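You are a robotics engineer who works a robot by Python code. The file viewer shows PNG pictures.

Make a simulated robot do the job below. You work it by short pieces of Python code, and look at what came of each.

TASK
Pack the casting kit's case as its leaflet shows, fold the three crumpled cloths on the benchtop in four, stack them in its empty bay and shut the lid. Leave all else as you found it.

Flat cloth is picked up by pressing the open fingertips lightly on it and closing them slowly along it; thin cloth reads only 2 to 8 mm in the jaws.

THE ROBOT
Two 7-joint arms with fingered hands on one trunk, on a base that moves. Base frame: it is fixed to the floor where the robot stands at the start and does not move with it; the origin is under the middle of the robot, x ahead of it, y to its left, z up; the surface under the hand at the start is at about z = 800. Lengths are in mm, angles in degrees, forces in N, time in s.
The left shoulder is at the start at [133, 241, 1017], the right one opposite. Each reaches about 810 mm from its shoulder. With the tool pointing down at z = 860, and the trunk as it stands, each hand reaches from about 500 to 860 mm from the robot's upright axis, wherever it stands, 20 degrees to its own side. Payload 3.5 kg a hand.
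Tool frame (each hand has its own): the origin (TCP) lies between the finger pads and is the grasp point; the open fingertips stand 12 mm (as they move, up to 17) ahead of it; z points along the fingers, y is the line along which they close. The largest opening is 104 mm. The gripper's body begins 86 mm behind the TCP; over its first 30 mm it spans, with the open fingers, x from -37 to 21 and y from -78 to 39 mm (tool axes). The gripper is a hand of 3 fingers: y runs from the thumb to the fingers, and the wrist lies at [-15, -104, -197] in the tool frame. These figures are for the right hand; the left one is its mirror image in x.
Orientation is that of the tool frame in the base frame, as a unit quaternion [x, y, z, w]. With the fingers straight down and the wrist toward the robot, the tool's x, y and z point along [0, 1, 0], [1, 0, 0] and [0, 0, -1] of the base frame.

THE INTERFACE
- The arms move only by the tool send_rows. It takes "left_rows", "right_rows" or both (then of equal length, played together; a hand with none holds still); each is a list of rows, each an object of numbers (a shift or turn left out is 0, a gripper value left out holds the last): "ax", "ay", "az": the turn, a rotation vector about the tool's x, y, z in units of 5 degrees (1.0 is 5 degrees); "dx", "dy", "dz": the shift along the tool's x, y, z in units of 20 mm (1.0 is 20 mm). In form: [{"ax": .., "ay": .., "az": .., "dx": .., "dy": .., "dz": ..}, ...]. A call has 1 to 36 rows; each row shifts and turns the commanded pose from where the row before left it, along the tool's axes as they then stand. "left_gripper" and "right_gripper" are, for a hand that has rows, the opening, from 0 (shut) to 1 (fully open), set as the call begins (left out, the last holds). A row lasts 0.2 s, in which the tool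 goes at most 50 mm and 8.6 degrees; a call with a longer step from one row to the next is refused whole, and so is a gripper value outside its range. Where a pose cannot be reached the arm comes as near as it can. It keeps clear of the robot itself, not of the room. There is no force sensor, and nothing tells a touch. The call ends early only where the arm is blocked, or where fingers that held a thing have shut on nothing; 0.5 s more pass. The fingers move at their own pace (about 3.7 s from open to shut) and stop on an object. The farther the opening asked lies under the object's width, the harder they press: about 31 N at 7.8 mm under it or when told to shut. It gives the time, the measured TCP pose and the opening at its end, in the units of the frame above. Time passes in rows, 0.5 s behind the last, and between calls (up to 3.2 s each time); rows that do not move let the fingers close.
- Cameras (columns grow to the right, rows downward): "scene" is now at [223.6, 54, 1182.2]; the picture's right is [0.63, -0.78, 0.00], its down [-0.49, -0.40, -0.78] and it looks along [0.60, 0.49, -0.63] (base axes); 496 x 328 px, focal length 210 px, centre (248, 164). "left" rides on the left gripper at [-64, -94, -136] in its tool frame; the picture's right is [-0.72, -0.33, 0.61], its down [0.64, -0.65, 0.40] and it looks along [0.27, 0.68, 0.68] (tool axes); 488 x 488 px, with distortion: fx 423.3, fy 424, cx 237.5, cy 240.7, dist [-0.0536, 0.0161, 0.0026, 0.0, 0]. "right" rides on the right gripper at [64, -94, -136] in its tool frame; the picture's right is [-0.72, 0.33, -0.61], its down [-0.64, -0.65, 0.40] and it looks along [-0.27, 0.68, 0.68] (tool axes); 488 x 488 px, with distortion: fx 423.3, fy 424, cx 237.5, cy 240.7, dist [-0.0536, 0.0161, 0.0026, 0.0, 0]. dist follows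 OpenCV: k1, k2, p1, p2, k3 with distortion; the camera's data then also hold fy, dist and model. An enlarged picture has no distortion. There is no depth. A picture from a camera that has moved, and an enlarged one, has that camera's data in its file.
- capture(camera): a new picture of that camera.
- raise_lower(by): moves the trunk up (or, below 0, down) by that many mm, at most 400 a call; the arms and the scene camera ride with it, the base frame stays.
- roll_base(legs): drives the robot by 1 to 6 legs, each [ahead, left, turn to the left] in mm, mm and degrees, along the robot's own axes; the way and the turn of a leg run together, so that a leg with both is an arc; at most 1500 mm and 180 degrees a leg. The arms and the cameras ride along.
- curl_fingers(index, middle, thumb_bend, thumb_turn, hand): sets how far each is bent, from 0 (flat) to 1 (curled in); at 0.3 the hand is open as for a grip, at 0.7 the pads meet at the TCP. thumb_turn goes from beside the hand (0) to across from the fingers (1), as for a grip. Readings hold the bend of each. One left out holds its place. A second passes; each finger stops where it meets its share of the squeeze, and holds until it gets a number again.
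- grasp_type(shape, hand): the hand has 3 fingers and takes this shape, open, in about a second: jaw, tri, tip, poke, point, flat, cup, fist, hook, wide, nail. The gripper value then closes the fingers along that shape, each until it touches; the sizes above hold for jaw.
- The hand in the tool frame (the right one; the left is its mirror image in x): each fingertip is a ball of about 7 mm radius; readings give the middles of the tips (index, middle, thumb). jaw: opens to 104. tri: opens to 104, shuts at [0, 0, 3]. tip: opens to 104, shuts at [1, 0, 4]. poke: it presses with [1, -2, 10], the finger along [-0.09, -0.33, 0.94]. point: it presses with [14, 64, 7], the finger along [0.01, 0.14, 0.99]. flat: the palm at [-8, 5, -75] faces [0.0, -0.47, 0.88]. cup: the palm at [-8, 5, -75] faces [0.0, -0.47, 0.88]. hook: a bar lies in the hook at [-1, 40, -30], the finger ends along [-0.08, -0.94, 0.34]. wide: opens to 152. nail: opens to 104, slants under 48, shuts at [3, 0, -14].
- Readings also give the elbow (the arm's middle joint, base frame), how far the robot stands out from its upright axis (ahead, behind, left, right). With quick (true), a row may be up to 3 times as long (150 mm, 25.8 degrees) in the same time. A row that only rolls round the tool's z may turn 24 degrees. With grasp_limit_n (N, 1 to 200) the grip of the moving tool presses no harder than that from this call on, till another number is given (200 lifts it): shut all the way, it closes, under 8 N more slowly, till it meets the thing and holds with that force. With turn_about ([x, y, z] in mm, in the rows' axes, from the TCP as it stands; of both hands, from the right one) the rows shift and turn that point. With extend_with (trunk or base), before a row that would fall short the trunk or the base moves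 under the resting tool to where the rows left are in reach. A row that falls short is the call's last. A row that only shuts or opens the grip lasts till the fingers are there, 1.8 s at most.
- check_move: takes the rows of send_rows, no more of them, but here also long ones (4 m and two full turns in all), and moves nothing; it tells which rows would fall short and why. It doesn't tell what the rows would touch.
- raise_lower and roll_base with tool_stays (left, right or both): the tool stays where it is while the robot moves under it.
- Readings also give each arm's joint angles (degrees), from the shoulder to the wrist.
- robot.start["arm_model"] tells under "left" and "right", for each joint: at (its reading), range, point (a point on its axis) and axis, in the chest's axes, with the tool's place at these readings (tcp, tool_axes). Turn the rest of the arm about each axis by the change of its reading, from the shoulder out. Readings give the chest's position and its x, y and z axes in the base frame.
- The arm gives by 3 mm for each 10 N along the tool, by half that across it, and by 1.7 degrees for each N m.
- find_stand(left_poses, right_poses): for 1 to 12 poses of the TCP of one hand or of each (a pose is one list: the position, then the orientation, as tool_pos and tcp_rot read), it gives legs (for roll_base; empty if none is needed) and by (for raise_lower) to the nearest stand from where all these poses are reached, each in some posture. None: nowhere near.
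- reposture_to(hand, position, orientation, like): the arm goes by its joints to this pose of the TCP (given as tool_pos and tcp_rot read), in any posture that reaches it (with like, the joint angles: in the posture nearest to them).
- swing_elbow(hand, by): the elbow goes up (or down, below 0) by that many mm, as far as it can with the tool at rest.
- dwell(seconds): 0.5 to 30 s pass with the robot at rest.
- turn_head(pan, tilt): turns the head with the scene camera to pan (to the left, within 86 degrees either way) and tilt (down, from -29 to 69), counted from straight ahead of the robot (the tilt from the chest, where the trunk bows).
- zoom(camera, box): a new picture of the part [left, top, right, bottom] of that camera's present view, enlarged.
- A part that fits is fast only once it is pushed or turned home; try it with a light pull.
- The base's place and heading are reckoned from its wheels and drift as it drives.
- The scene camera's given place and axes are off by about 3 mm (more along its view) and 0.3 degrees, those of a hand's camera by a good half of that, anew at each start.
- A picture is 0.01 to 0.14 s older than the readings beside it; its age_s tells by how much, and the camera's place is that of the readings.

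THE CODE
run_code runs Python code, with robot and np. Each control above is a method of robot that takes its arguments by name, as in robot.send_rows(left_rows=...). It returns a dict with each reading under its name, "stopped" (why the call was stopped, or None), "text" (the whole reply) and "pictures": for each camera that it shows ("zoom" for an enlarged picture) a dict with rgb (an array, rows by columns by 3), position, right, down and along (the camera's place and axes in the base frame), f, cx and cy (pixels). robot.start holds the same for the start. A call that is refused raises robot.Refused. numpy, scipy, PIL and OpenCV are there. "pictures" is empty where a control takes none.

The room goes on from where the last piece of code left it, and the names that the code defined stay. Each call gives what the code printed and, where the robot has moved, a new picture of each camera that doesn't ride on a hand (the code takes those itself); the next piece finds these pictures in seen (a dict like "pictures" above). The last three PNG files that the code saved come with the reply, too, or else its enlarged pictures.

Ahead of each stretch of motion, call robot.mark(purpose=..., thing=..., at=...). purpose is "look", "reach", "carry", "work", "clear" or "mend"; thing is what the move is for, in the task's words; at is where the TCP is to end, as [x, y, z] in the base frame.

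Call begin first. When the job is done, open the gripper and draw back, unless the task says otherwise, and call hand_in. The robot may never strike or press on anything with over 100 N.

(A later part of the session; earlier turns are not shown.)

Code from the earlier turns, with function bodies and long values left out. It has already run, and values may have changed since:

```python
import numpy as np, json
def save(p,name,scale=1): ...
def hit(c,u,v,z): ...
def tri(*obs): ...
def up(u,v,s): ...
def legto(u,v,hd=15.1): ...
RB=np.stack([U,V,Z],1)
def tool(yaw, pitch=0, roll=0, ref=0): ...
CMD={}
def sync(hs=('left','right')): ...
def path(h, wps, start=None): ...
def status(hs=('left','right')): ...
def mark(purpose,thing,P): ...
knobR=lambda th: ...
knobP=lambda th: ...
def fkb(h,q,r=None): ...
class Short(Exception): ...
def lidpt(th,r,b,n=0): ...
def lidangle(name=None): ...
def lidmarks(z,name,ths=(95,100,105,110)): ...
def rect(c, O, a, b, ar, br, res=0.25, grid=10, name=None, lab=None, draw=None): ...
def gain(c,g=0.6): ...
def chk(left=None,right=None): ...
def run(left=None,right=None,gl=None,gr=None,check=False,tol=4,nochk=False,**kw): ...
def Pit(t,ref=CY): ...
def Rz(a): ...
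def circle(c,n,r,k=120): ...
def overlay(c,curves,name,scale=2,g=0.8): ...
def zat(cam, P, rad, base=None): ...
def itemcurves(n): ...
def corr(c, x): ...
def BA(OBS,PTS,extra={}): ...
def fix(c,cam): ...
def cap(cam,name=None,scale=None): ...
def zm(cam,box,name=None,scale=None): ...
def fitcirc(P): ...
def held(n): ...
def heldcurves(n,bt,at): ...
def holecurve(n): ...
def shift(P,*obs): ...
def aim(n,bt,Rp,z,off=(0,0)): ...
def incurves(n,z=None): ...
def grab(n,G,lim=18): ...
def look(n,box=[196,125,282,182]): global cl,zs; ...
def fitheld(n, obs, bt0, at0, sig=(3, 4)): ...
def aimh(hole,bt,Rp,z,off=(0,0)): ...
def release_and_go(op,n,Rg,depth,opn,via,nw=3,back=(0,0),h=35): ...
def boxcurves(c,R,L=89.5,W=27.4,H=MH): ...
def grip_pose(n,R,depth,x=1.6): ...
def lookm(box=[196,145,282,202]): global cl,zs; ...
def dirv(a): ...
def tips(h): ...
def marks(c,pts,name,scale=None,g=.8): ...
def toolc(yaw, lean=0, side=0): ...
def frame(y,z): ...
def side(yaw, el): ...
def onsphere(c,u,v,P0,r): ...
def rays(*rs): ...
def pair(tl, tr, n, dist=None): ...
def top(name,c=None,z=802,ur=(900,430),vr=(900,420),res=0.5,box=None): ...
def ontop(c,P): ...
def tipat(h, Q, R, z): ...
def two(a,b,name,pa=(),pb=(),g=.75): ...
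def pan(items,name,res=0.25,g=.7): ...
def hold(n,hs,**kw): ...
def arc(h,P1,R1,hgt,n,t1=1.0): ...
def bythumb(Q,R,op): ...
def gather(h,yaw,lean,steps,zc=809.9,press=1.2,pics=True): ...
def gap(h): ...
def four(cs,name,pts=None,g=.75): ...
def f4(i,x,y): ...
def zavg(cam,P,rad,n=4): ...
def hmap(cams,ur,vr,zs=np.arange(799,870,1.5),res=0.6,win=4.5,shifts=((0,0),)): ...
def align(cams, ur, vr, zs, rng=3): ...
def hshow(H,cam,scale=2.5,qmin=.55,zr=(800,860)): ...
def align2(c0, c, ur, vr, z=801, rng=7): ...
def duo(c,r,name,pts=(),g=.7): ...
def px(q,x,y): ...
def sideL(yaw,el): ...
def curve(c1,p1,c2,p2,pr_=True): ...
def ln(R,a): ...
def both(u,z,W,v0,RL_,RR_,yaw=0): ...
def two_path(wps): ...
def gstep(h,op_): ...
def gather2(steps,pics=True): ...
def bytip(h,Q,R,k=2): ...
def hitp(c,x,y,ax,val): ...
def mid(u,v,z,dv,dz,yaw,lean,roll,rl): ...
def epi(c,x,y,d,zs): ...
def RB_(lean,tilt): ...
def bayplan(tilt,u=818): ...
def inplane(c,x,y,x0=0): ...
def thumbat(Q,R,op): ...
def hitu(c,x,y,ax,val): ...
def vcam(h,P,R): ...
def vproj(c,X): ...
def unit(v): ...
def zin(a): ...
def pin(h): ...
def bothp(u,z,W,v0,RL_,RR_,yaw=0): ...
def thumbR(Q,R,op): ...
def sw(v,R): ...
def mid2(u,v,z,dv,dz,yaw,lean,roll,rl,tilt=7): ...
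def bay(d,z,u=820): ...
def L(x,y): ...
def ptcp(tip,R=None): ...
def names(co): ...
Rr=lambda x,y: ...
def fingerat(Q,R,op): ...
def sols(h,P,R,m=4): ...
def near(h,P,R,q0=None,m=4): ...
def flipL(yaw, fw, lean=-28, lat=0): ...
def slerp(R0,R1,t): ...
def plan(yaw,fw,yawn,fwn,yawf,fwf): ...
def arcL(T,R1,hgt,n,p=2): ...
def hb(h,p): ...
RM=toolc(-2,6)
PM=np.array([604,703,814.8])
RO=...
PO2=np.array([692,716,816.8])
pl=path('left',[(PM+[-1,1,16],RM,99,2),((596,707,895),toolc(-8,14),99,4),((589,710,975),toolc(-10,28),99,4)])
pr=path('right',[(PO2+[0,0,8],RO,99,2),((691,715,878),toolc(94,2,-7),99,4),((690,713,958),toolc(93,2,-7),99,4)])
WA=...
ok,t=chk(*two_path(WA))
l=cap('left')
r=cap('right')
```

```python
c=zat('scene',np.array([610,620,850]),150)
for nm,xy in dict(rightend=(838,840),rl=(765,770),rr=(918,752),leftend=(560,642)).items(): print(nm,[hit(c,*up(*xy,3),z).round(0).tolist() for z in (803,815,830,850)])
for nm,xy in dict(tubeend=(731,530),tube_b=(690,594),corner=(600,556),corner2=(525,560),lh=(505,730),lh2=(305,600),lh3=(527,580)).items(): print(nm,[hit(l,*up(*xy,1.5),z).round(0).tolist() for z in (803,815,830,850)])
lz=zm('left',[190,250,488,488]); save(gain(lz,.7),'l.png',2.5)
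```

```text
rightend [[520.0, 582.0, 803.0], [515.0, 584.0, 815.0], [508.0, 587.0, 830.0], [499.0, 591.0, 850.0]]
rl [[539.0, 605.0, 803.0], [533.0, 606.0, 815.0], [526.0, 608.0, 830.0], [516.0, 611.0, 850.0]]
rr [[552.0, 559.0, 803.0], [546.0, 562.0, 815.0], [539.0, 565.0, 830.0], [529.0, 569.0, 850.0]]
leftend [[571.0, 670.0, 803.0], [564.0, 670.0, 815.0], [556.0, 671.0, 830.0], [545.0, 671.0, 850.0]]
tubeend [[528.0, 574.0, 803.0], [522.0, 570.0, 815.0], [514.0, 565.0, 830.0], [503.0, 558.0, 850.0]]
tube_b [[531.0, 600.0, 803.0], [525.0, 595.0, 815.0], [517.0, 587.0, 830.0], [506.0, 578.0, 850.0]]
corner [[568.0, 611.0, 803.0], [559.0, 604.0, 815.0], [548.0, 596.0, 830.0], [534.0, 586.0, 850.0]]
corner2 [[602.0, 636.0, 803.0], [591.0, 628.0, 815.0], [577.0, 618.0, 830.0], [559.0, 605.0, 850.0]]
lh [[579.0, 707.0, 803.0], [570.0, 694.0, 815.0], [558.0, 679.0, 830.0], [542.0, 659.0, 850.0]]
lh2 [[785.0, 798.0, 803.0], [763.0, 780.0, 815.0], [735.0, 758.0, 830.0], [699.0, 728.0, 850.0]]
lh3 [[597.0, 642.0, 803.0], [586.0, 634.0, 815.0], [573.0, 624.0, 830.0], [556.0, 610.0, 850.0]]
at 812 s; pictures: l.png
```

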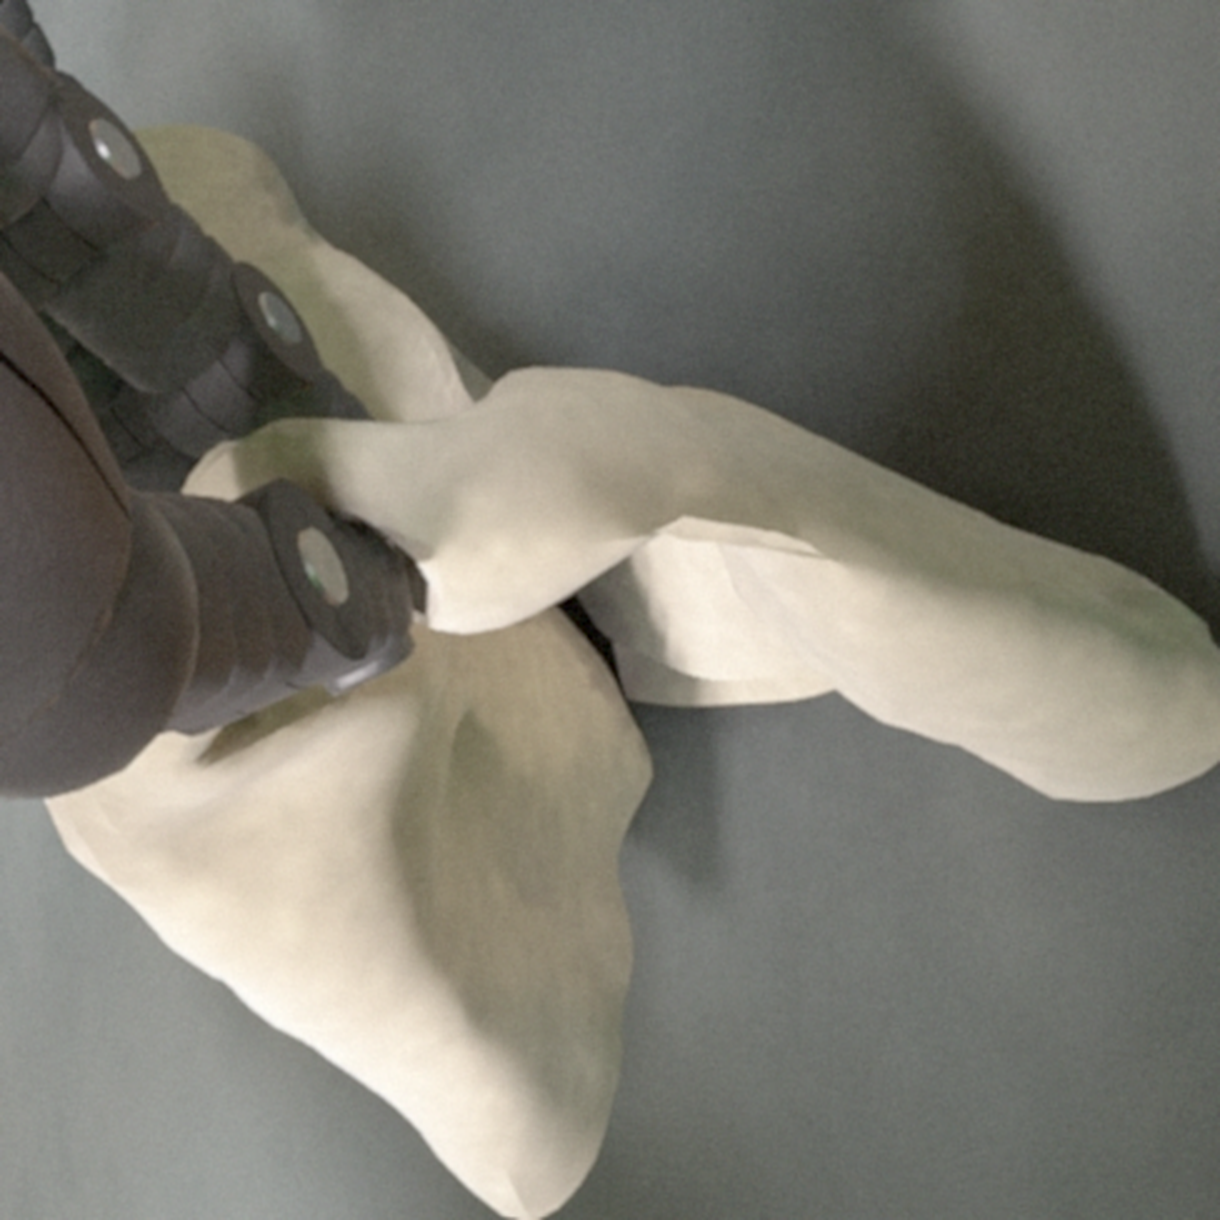

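```python
S=robot.roll_base(legs=[legto(165,555,15.1)],tool_stays='both'); print(S['stopped'],RB.T@np.array([*S['robot x, y, heading'][:2],0])); sync(); status()
WB=[(mid2(556,550,900,15,-11,-19,11,24,28,7),2),(mid2(552,505,880,17,-9,-21,9,23,27,7),3)]
WC=[(mid2(553,462,858,19,-7,-23,8,22,25,7),3),(mid2(555,436,842,20,-5,-25,6,22,25,7),2),(mid2(557,422,826,21,-3,-25,6,22,25,7),2)]
print(chk(*two_path(WB+WC))[1][:200])
run(*two_path(WB),quiet=True,tol=7); print(gap('left'),gap('right'))
l=cap('left');r=cap('right');two(l,r,'lr.png',g=.75); save(gain(zat('scene',np.array([600,560,830]),130),.85),'b.png',3)
```

```text
None [163.51 555.69   0.  ]
left at [558.3 582.6 913.9] err [0. 0. 0.] 0.0 open 0.0 q [81, 9, -105, 120, 27, -108, 80]
right at [660.2 597.2 903.7] err [0. 0. 0.] 0.0 open 0.0 q [58, 21, -64, 75, 111, -49, -77]
12 rows: every row is in reach
[14.5 14.8] [16.1 18.8]
at 817 s; pictures: scene, lr.png, b.png
```

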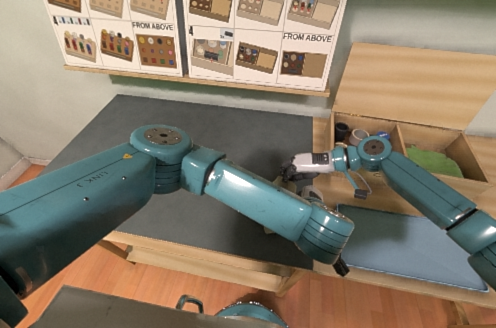

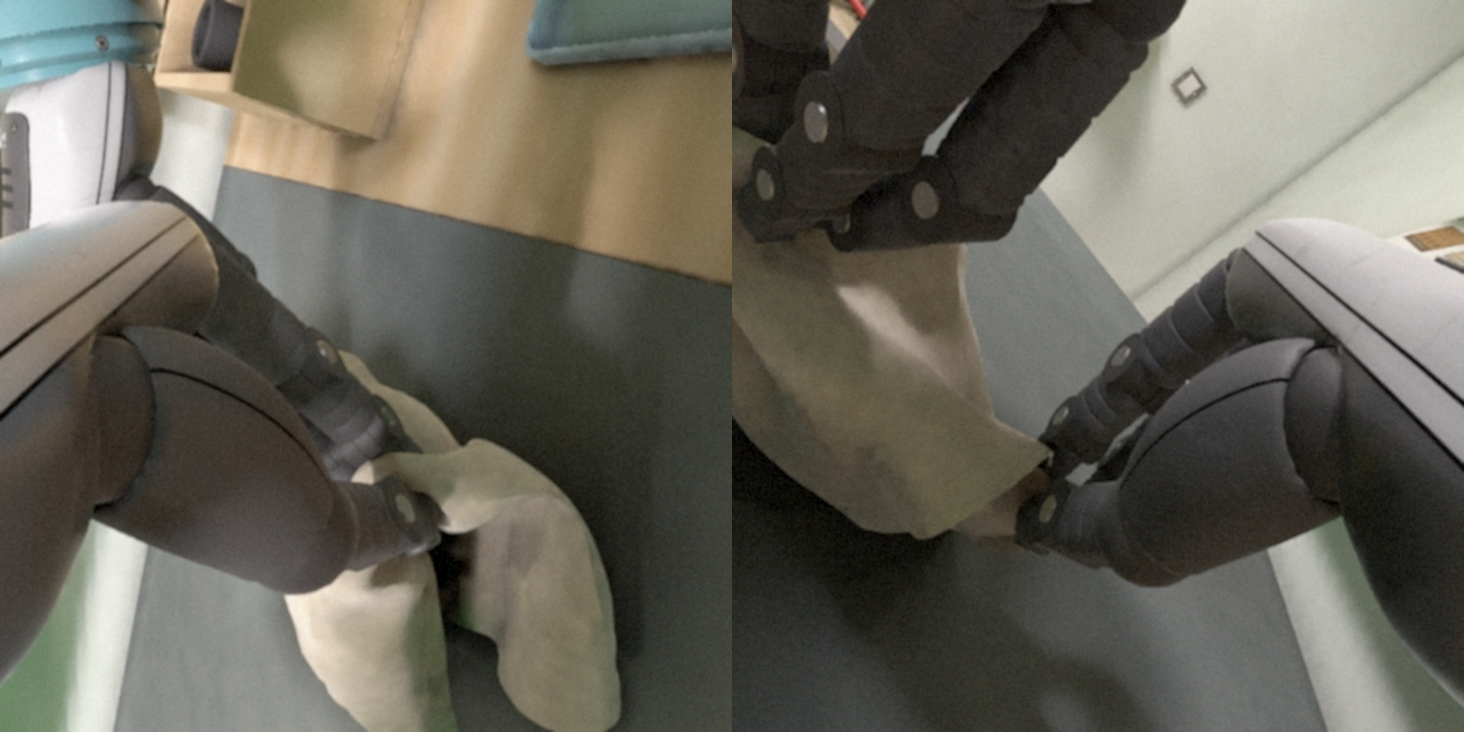

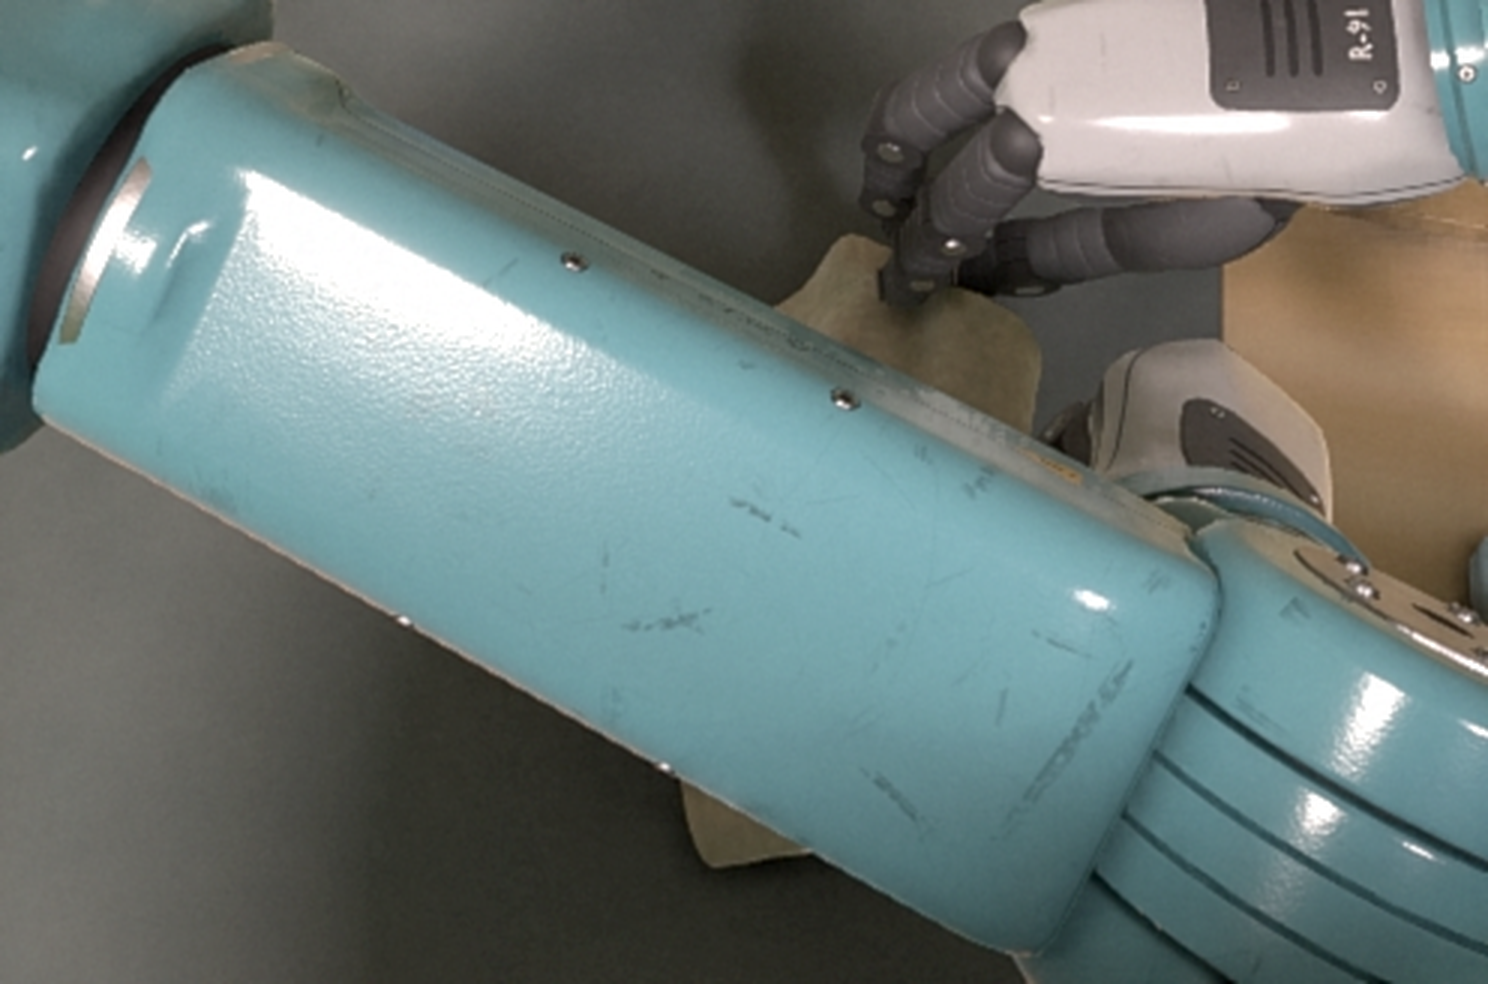

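```python
c=zat('scene',np.array([600,560,830]),130)
print('scene bottom end',[hit(c,*up(710,866,3),z).round(0).tolist() for z in (803,812)])
for nm,xy in dict(b_out=(618,690),b_end=(590,731),b_in=(500,680),b_edge=(445,620),t_out=(455,725),t_far=(300,660),b_mid=(590,535)).items(): print(nm,[hit(l,*up(*xy,1.5),z).round(0).tolist() for z in (803,815,830,845)])
for nm,xy in dict(a=(960,243),b=(995,415),c=(920,538),d=(1010,538),e=(732,415)).items(): print(nm,[hit(r,*up(xy[0]-732,xy[1],1.5),z).round(0).tolist() for z in (803,815,830,845)])
lz=zm('left',[180,280,440,488]); rz=zm('right',[0,130,260,400]); duo(lz,rz,'d.png',g=.6)
```

```text
scene bottom end [[505.0, 558.0, 803.0], [502.0, 559.0, 812.0]]
b_out [[510.0, 552.0, 803.0], [504.0, 544.0, 815.0], [496.0, 534.0, 830.0], [488.0, 524.0, 845.0]]
b_end [[513.0, 570.0, 803.0], [507.0, 561.0, 815.0], [499.0, 549.0, 830.0], [491.0, 537.0, 845.0]]
b_in [[551.0, 584.0, 803.0], [542.0, 573.0, 815.0], [531.0, 561.0, 830.0], [519.0, 548.0, 845.0]]
b_edge [[586.0, 584.0, 803.0], [574.0, 574.0, 815.0], [560.0, 561.0, 830.0], [546.0, 548.0, 845.0]]
t_out [[564.0, 616.0, 803.0], [554.0, 604.0, 815.0], [541.0, 588.0, 830.0], [529.0, 572.0, 845.0]]
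t_far [[683.0, 685.0, 803.0], [665.0, 668.0, 815.0], [642.0, 646.0, 830.0], [619.0, 625.0, 845.0]]
b_mid [[537.0, 515.0, 803.0], [529.0, 510.0, 815.0], [519.0, 503.0, 830.0], [509.0, 496.0, 845.0]]
a [[578.0, 813.0, 803.0], [579.0, 774.0, 815.0], [580.0, 725.0, 830.0], [581.0, 676.0, 845.0]]
b [[658.0, 664.0, 803.0], [652.0, 638.0, 815.0], [644.0, 606.0, 830.0], [637.0, 573.0, 845.0]]
c [[650.0, 551.0, 803.0], [645.0, 535.0, 815.0], [638.0, 515.0, 830.0], [632.0, 495.0, 845.0]]
d [[688.0, 593.0, 803.0], [679.0, 573.0, 815.0], [668.0, 548.0, 830.0], [657.0, 524.0, 845.0]]
e [[580.0, 530.0, 803.0], [580.0, 516.0, 815.0], [581.0, 499.0, 830.0], [583.0, 481.0, 845.0]]
at 817 s; pictures: d.png
```

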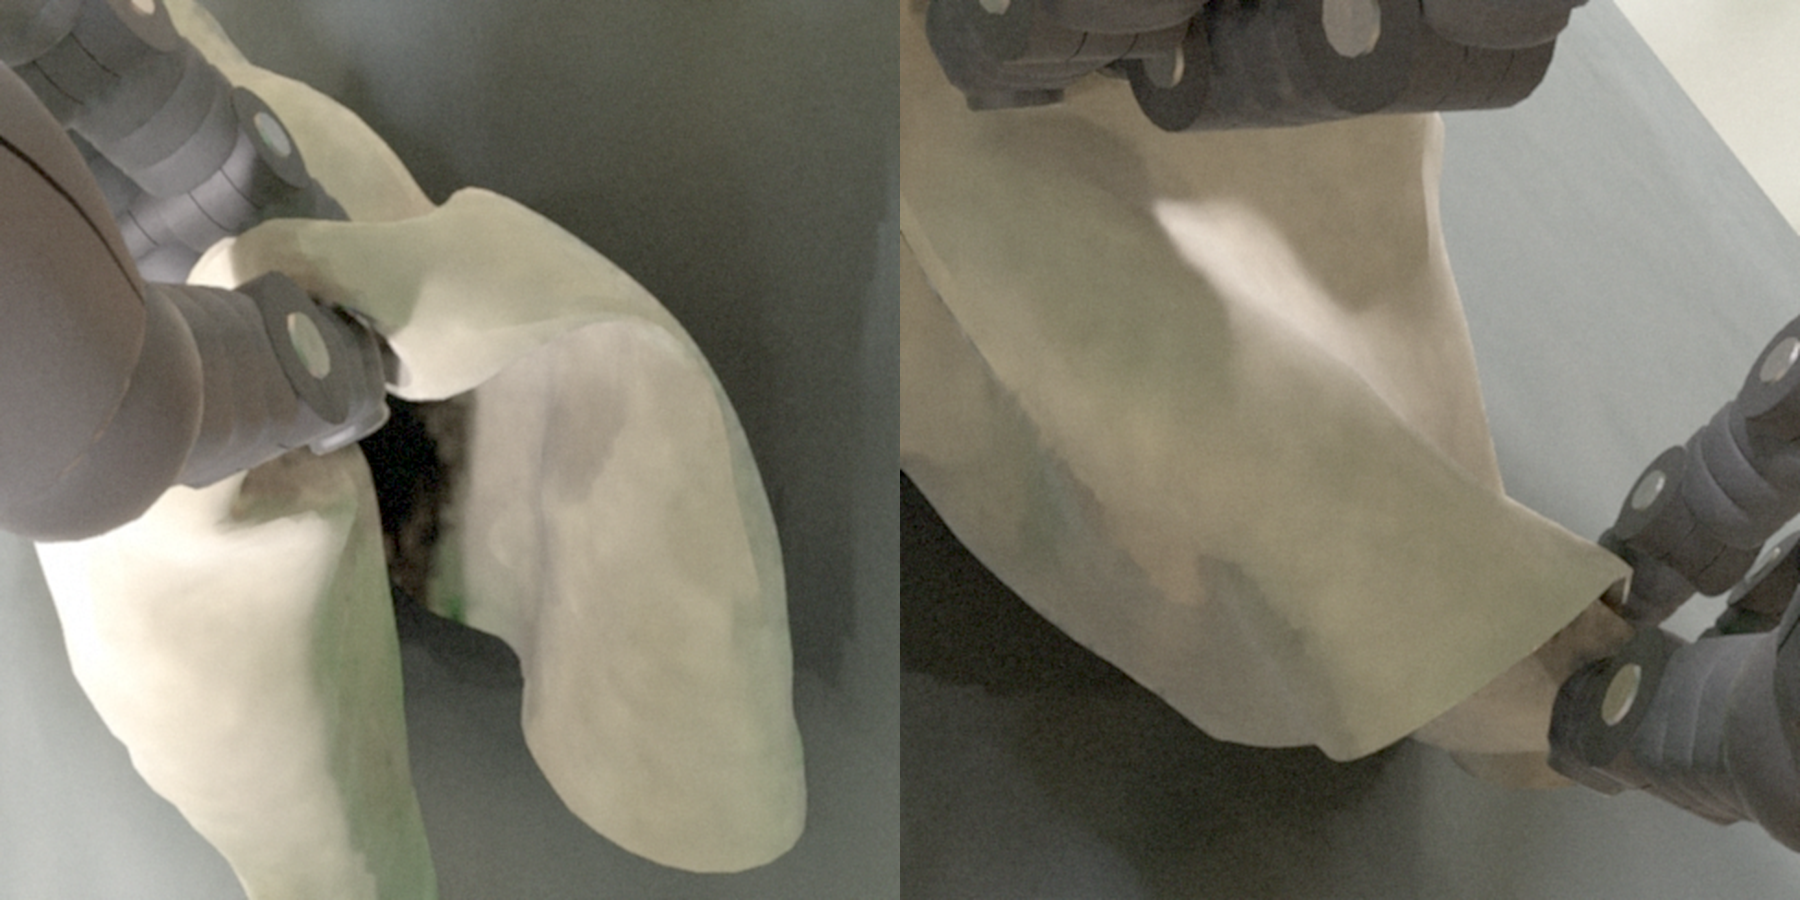

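```python
WC=[(mid2(547,480,858,22,-6,-23,8,23,26,7),2),(mid2(541,445,845,27,-4,-25,7,24,25,7),3),(mid2(538,412,840,28,-3,-26,6,24,25,7),3)]
ok,t=chk(*two_path(WC)); print(t[:200])
run(*two_path(WC),quiet=True,tol=7); print(gap('left'),gap('right')); status()
l=cap('left');r=cap('right');two(l,r,'lr.png',g=.7)
c=zm('scene',[250,160,350,240]); top('t.png',c,z=808,ur=(720,470),vr=(630,380),res=0.25)
```

```text
8 rows: every row is in reach
[14.5 14.8] [16.1 18.8]
left at [538.  411.7 839.7] err [ 0.  -0.3 -0.3] 0.3 open 0.0 q [58, -20, -94, 75, 14, -98, 58]
right at [636.9 439.7 836.9] err [-0.2 -0.3 -0.1] 0.2 open 0.0 q [48, 38, -58, 75, 120, -59, -95]
at 820 s; pictures: scene, lr.png, t.png
```

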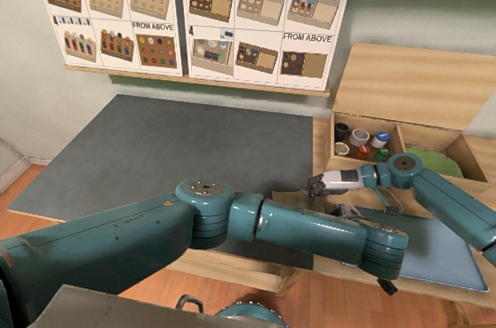

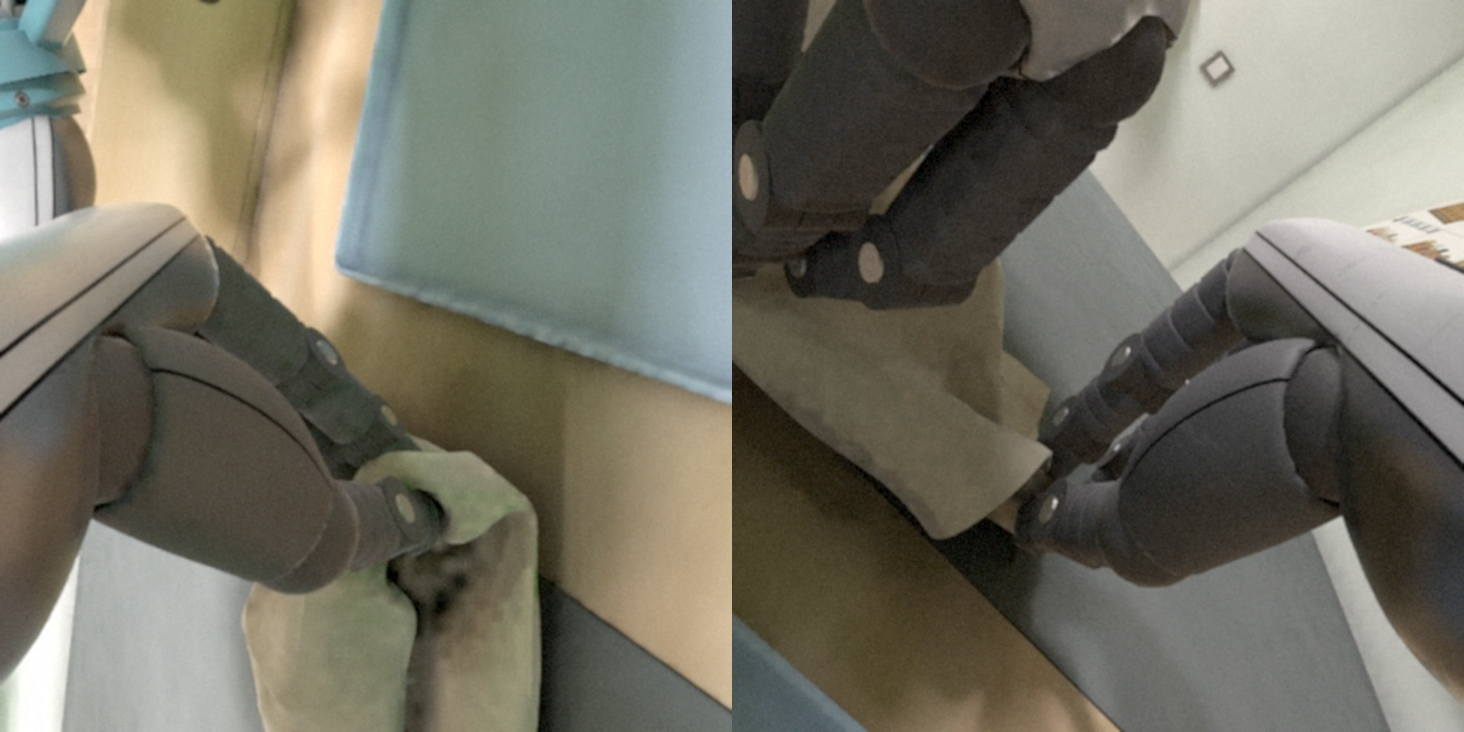

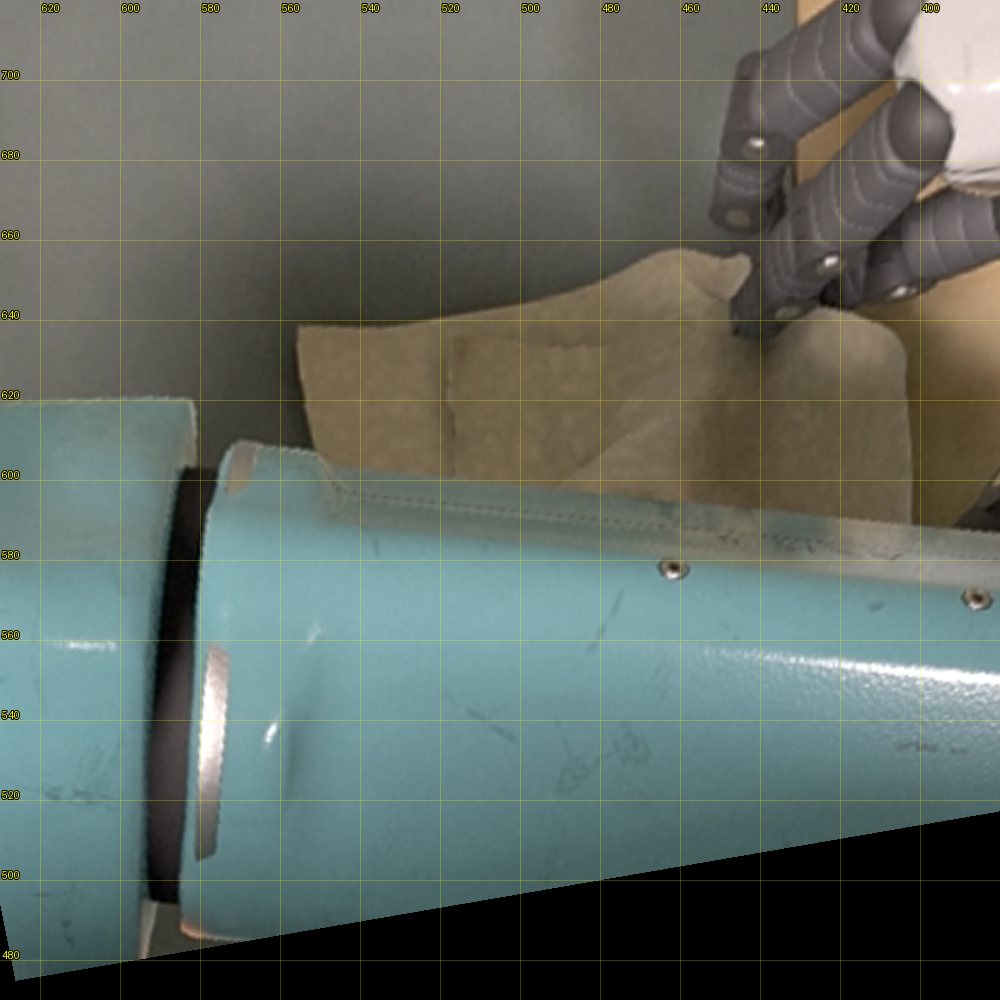

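```python
for nm,xy in dict(b1=(538,520),b2=(541,620),b3=(538,730),t1=(390,585),t2=(415,620),t3=(405,730),tf=(245,620),tf2=(262,730)).items(): print(nm,[hit(l,*up(*xy,1.5),z).round(0).tolist() for z in (803,812,825,840)])
for nm,xy in dict(c1=(1050,388),c2=(1003,352),c3=(1000,262),loop=(940,538),loop2=(1050,455)).items(): print(nm,[hit(r,*up(xy[0]-732,xy[1],1.5),z).round(0).tolist() for z in (803,808,815,825,840)])
rz=zm('right',[100,140,260,380]); cz=zm('scene',[265,178,335,215]); duo(cz,rz,'d.png',g=.6)
c2=zm('scene',[255,225,345,275]); save(gain(c2,.6),'s.png',2)
```

```text
b1 [[512.0, 413.0, 803.0], [505.0, 409.0, 812.0], [496.0, 403.0, 825.0], [486.0, 396.0, 840.0]]
b2 [[503.0, 439.0, 803.0], [497.0, 433.0, 812.0], [488.0, 424.0, 825.0], [479.0, 415.0, 840.0]]
b3 [[494.0, 467.0, 803.0], [489.0, 460.0, 812.0], [481.0, 449.0, 825.0], [473.0, 436.0, 840.0]]
t1 [[564.0, 465.0, 803.0], [555.0, 458.0, 812.0], [541.0, 447.0, 825.0], [524.0, 435.0, 840.0]]
t2 [[548.0, 469.0, 803.0], [540.0, 461.0, 812.0], [527.0, 450.0, 825.0], [513.0, 437.0, 840.0]]
t3 [[541.0, 507.0, 803.0], [533.0, 497.0, 812.0], [521.0, 483.0, 825.0], [507.0, 466.0, 840.0]]
tf [[664.0, 546.0, 803.0], [648.0, 534.0, 812.0], [625.0, 515.0, 825.0], [598.0, 494.0, 840.0]]
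tf2 [[630.0, 584.0, 803.0], [616.0, 569.0, 812.0], [596.0, 547.0, 825.0], [573.0, 522.0, 840.0]]
c1 [[643.0, 562.0, 803.0], [640.0, 550.0, 808.0], [635.0, 532.0, 815.0], [629.0, 507.0, 825.0], [619.0, 469.0, 840.0]]
c2 [[614.0, 548.0, 803.0], [612.0, 536.0, 808.0], [609.0, 520.0, 815.0], [605.0, 496.0, 825.0], [600.0, 460.0, 840.0]]
c3 [[586.0, 630.0, 803.0], [585.0, 614.0, 808.0], [584.0, 592.0, 815.0], [583.0, 560.0, 825.0], [581.0, 513.0, 840.0]]
loop [[624.0, 429.0, 803.0], [622.0, 422.0, 808.0], [619.0, 413.0, 815.0], [614.0, 401.0, 825.0], [607.0, 381.0, 840.0]]
loop2 [[653.0, 514.0, 803.0], [649.0, 503.0, 808.0], [644.0, 489.0, 815.0], [637.0, 468.0, 825.0], [626.0, 437.0, 840.0]]
at 820 s; pictures: d.png, s.png
```

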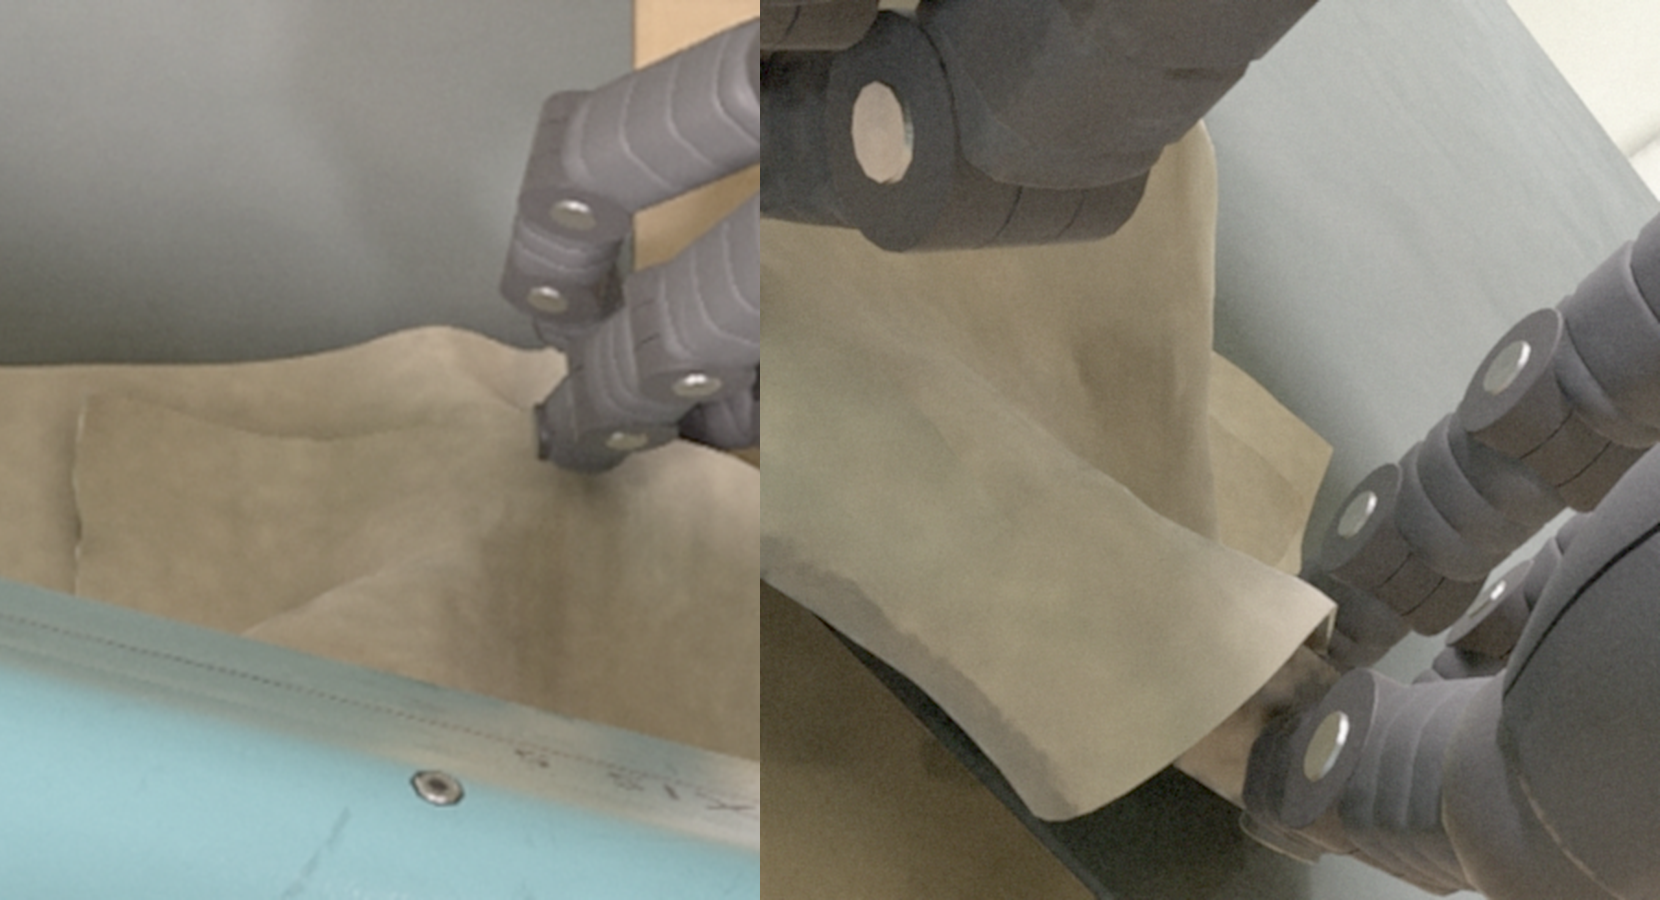

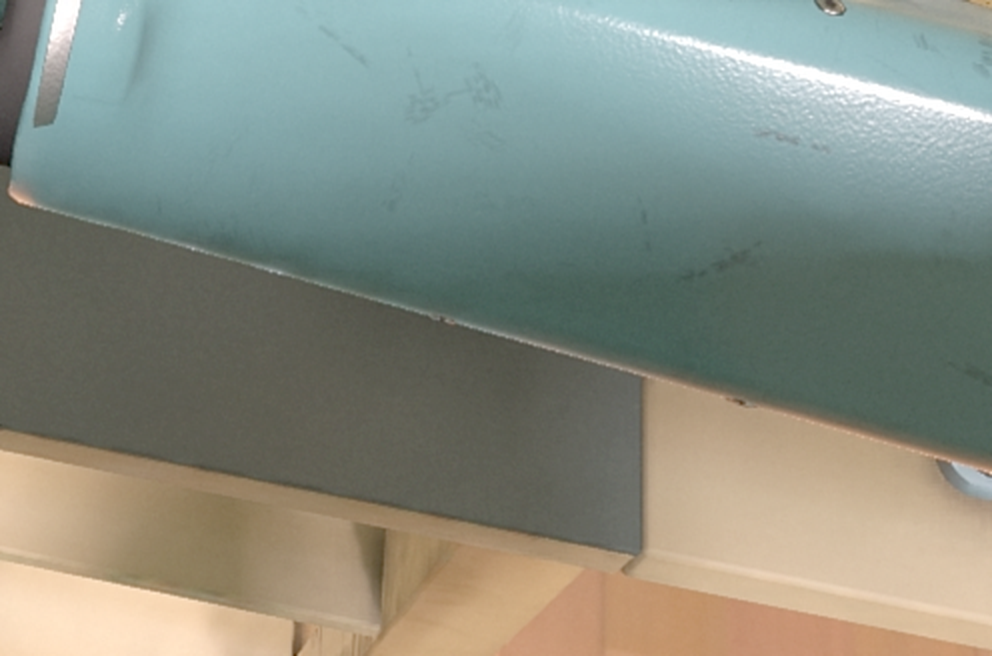

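```python
WC=[(mid2(538,407,828,26,-3,-25,6,22,25,7),2)]
pl,pr=two_path(WC); run(pl,pr,quiet=True,tol=7)
PL,RL=CMD['left'];PR,RR=CMD['right']
pl=path('left',[(PL+[-4,0,0],None,40),(PL+[-9,1,1],None,40),(PL+[-12,1,3],None,40),(PL+[-13,0,12],None,40),(PL+[-12,3,42],tool(-28,4,16),40),(PL+[0,40,78],tool(-35,2,9),45),([560,620,930],toolc(-55,0,6),48)])
pr=path('right',[(PR+[0,-4,0],None,40),(PR+[1,-10,0],None,40),(PR+[4,-18,1],None,40),(PR+[8,-30,2],None,40),(PR+[10,-40,6],toolc(94,22,-7),40),(PR+[5,-43,37],toolc(94,17,-7),40),([630,400,905],toolc(94,8,-5),40)])
ok,t=chk(pl,pr); print(len(pl),len(pr),t[:200])
mark('clear','white cloth',pr[-1][0])
run(pl,pr,gl=30,gr=32,quiet=True); status()
c=zm('scene',[250,165,350,255]); top('t.png',c,z=808,ur=(700,450),vr=(620,360),res=0.25)
l=cap('left');r=cap('right');two(l,r,'lr.png',g=.8)
```

```text
11 8 11 rows: every row is in reach
left at [560.6 619.6 930.7] err [ 0.6 -0.4  0.7] 0.4 open 30.2 q [67, 42, -78, 129, 45, -66, 30]
right at [630.3 399.5 904.1] err [ 0.3 -0.5 -0.9] 0.2 open 34.8 q [60, 48, -63, 94, 104, -62, -66]
at 823 s; pictures: scene, t.png, lr.png
```

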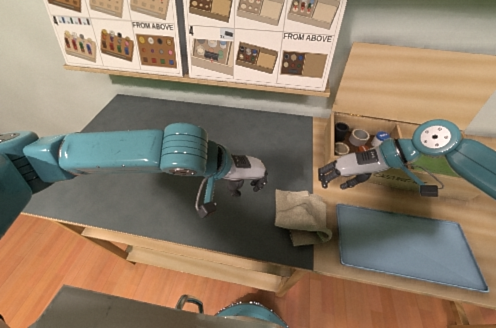

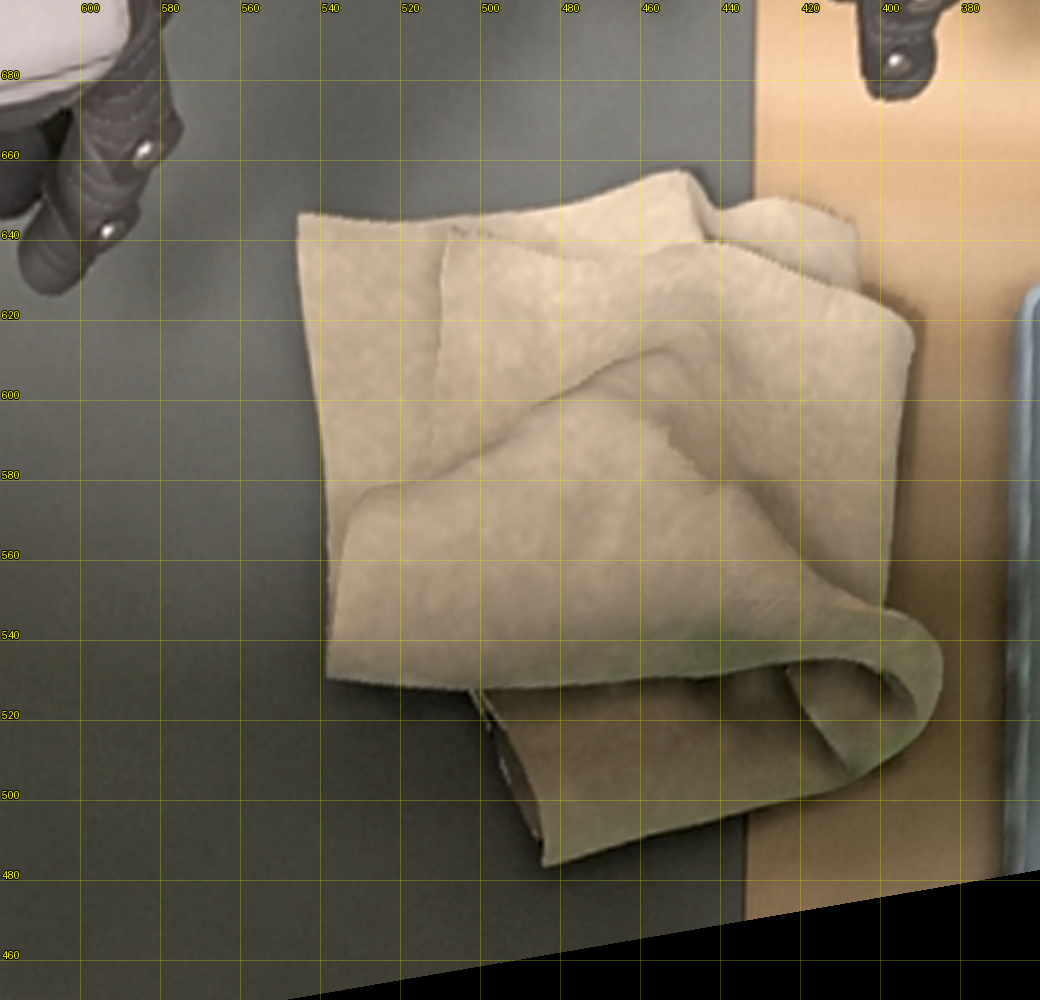

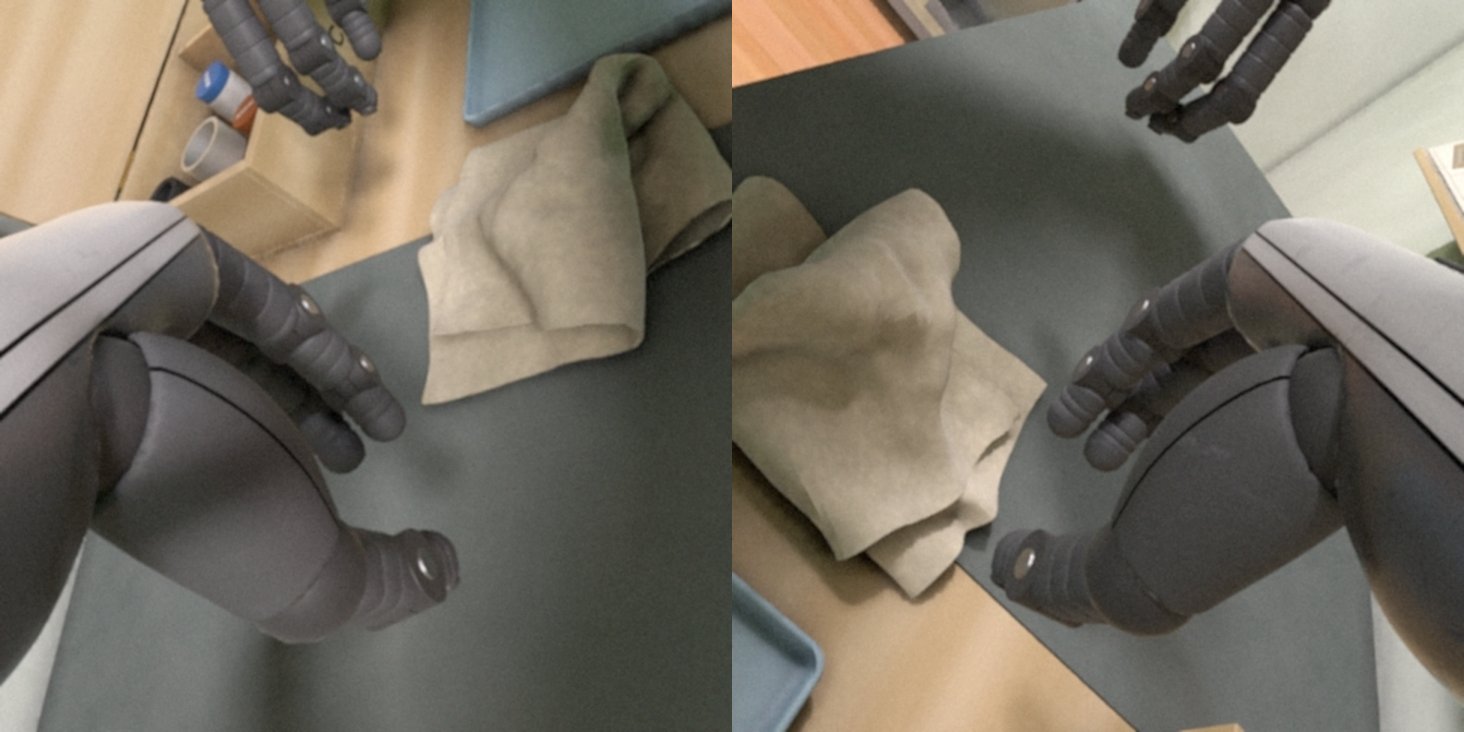

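```python
cz=zat('scene',[560,470,815],110); lz=zat('left',[550,480,815],105); duo(cz,lz,'d.png',g=.7)
```

```text
at 823 s; pictures: d.png
```

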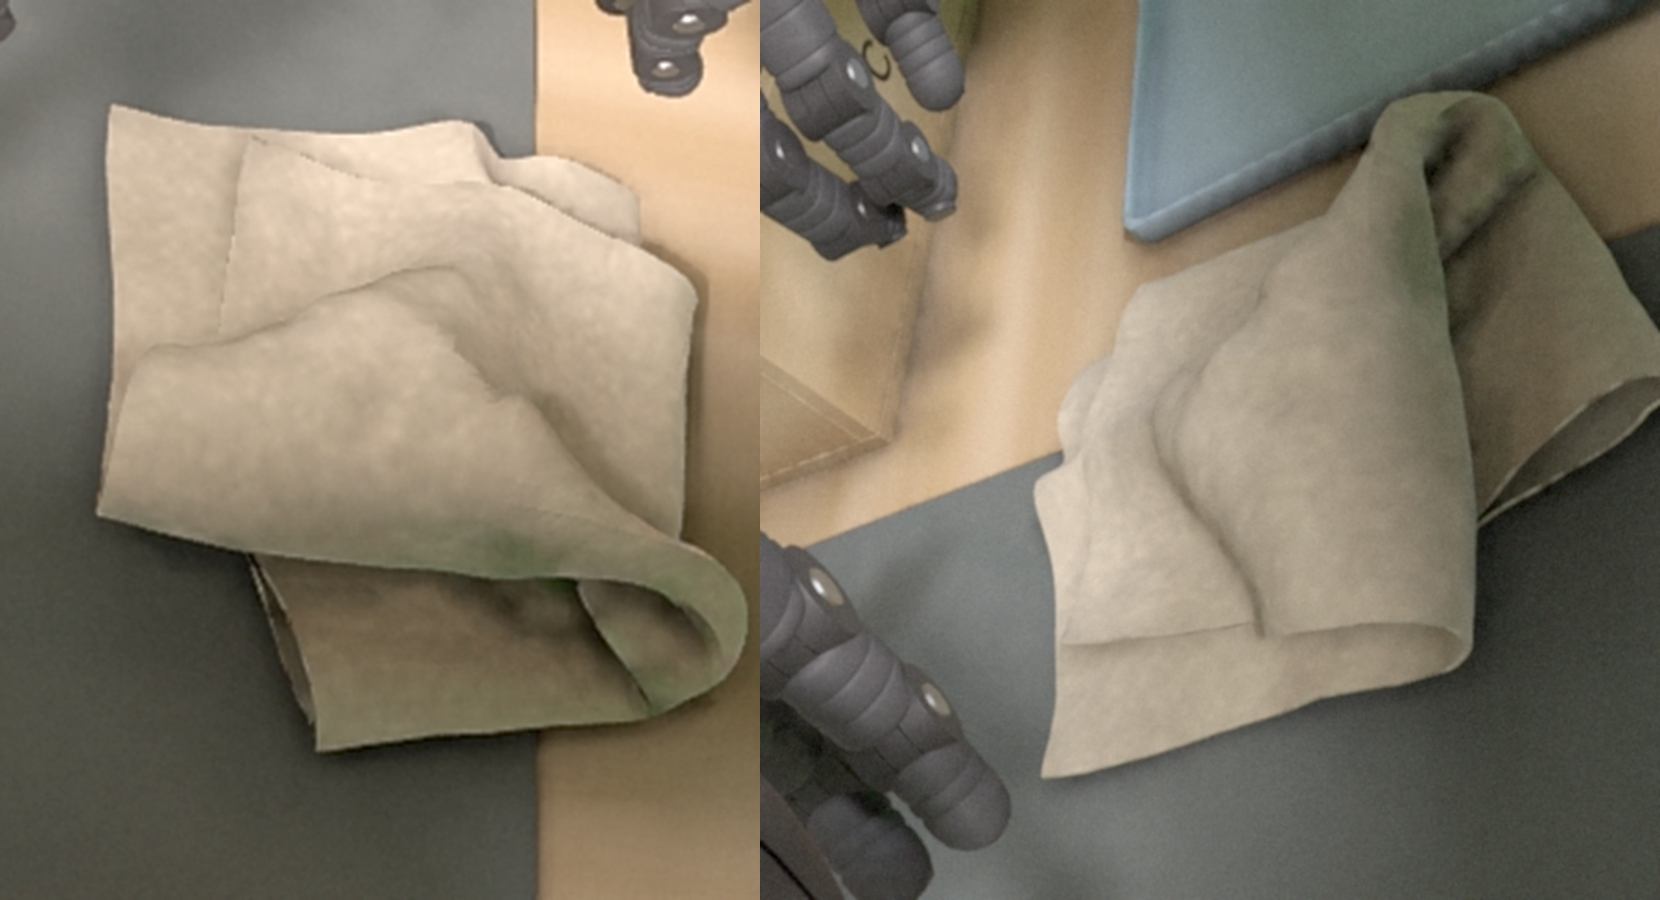

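```python
for nm,a,b in [('L2 corner',(112,103),(1043,778)),('L1 corner',(252,138),(1062,644)),('top near end',(100,512),(1472,640)),('hump end',(150,350),(1300,633)),('bottom near end',(317,750),(1659,382)),('M apex',(742,610),(1450,92)),('outer fold far',(697,296),(1140,286)),('L2 bump',(470,122),(1035,485))]:
    print(nm,[np.round(x,1) for x in tri(px(cz,*a),px(lz,*b))])
curve(cz,[(100,512),(200,542),(300,562),(400,572),(500,578),(600,578)],lz,[(1472,640),(1476,520),(1470,420),(1450,330),(1440,250),(1425,170)]);
```

```text
L2 corner [array([647.1, 545.1, 807.8]), array([0.1, 0.1])]
L1 corner [array([640. , 507.5, 812.2]), array([0.1, 0.1])]
top near end [array([524.4, 538.6, 824.6]), array([0.1, 0.1])]
hump end [array([561.7, 530.8, 830.7]), array([2.8, 2.8])]
bottom near end [array([485.7, 483. , 810.1]), array([2.8, 2.8])]
M apex [array([522. , 392.8, 828.3]), array([2.4, 2.4])]
outer fold far [array([614.9, 393.4, 813.8]), array([2.9, 2.9])]
L2 bump [array([654.7, 450. , 812.5]), array([0.1, 0.1])]
(100, 512) [521.9 539.  830.7] 0.0 [1472.  627.]
(200, 542) [537.2 510.9 785.3] 0.0 [1473.  607.]
(300, 562) [528.7 488.6 804. ] 0.0 [1474.  482.]
(400, 572) [527.3 466.2 811.4] 0.0 [1462.  383.]
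(500, 578) [528.2 443.7 815.3] 0.0 [1446.  299.]
(600, 578) [523.4 426.1 836.2] 0.0 [1427.  180.]
at 823 s; pictures: none, as the robot has not moved
```

```python
Rb=toolc(13,6); Pb=np.array([497.5,470,814.2])
mark('reach','white cloth',Pb)
pr=path('right',[([545,440,885],toolc(48,8,-2),30),(Pb+[-2,0,36],Rb,22,5),(Pb+[0,0,8],Rb,15),(Pb,Rb,4)])
pr2=path('right',[([507,524,819],toolc(-4,6),8)],pr[-1])
ok,t=chk(None,pr+pr2); print(t[:200])
run(None,pr,gr=23,quiet=True,tol=6); print(tips('right').round(1))
a=zat('right',Pb,55); b=zat('left',Pb,60); two(b,a,'a.png',g=.7)
hold(3,['right'],gr=0,grasp_limit_n=20,quiet=True); print(gap('right'))
a=zat('right',Pb,55); b=zat('left',Pb,60); two(b,a,'b.png',g=.7)
```

```text
22 rows: every row is in reach
[[513.9 479.6 812.4]
 [519.3 463.2 812.9]
 [479.3 465.4 809.2]]
right 0.0 [[7.3, 2.7, 4.5], [-10.1, 2.4, 4.9], [0.1, -9.8, 3.7]] [810.4 809.9 809.9]
[14.4 15.9]
at 829 s; pictures: scene, a.png, b.png
```

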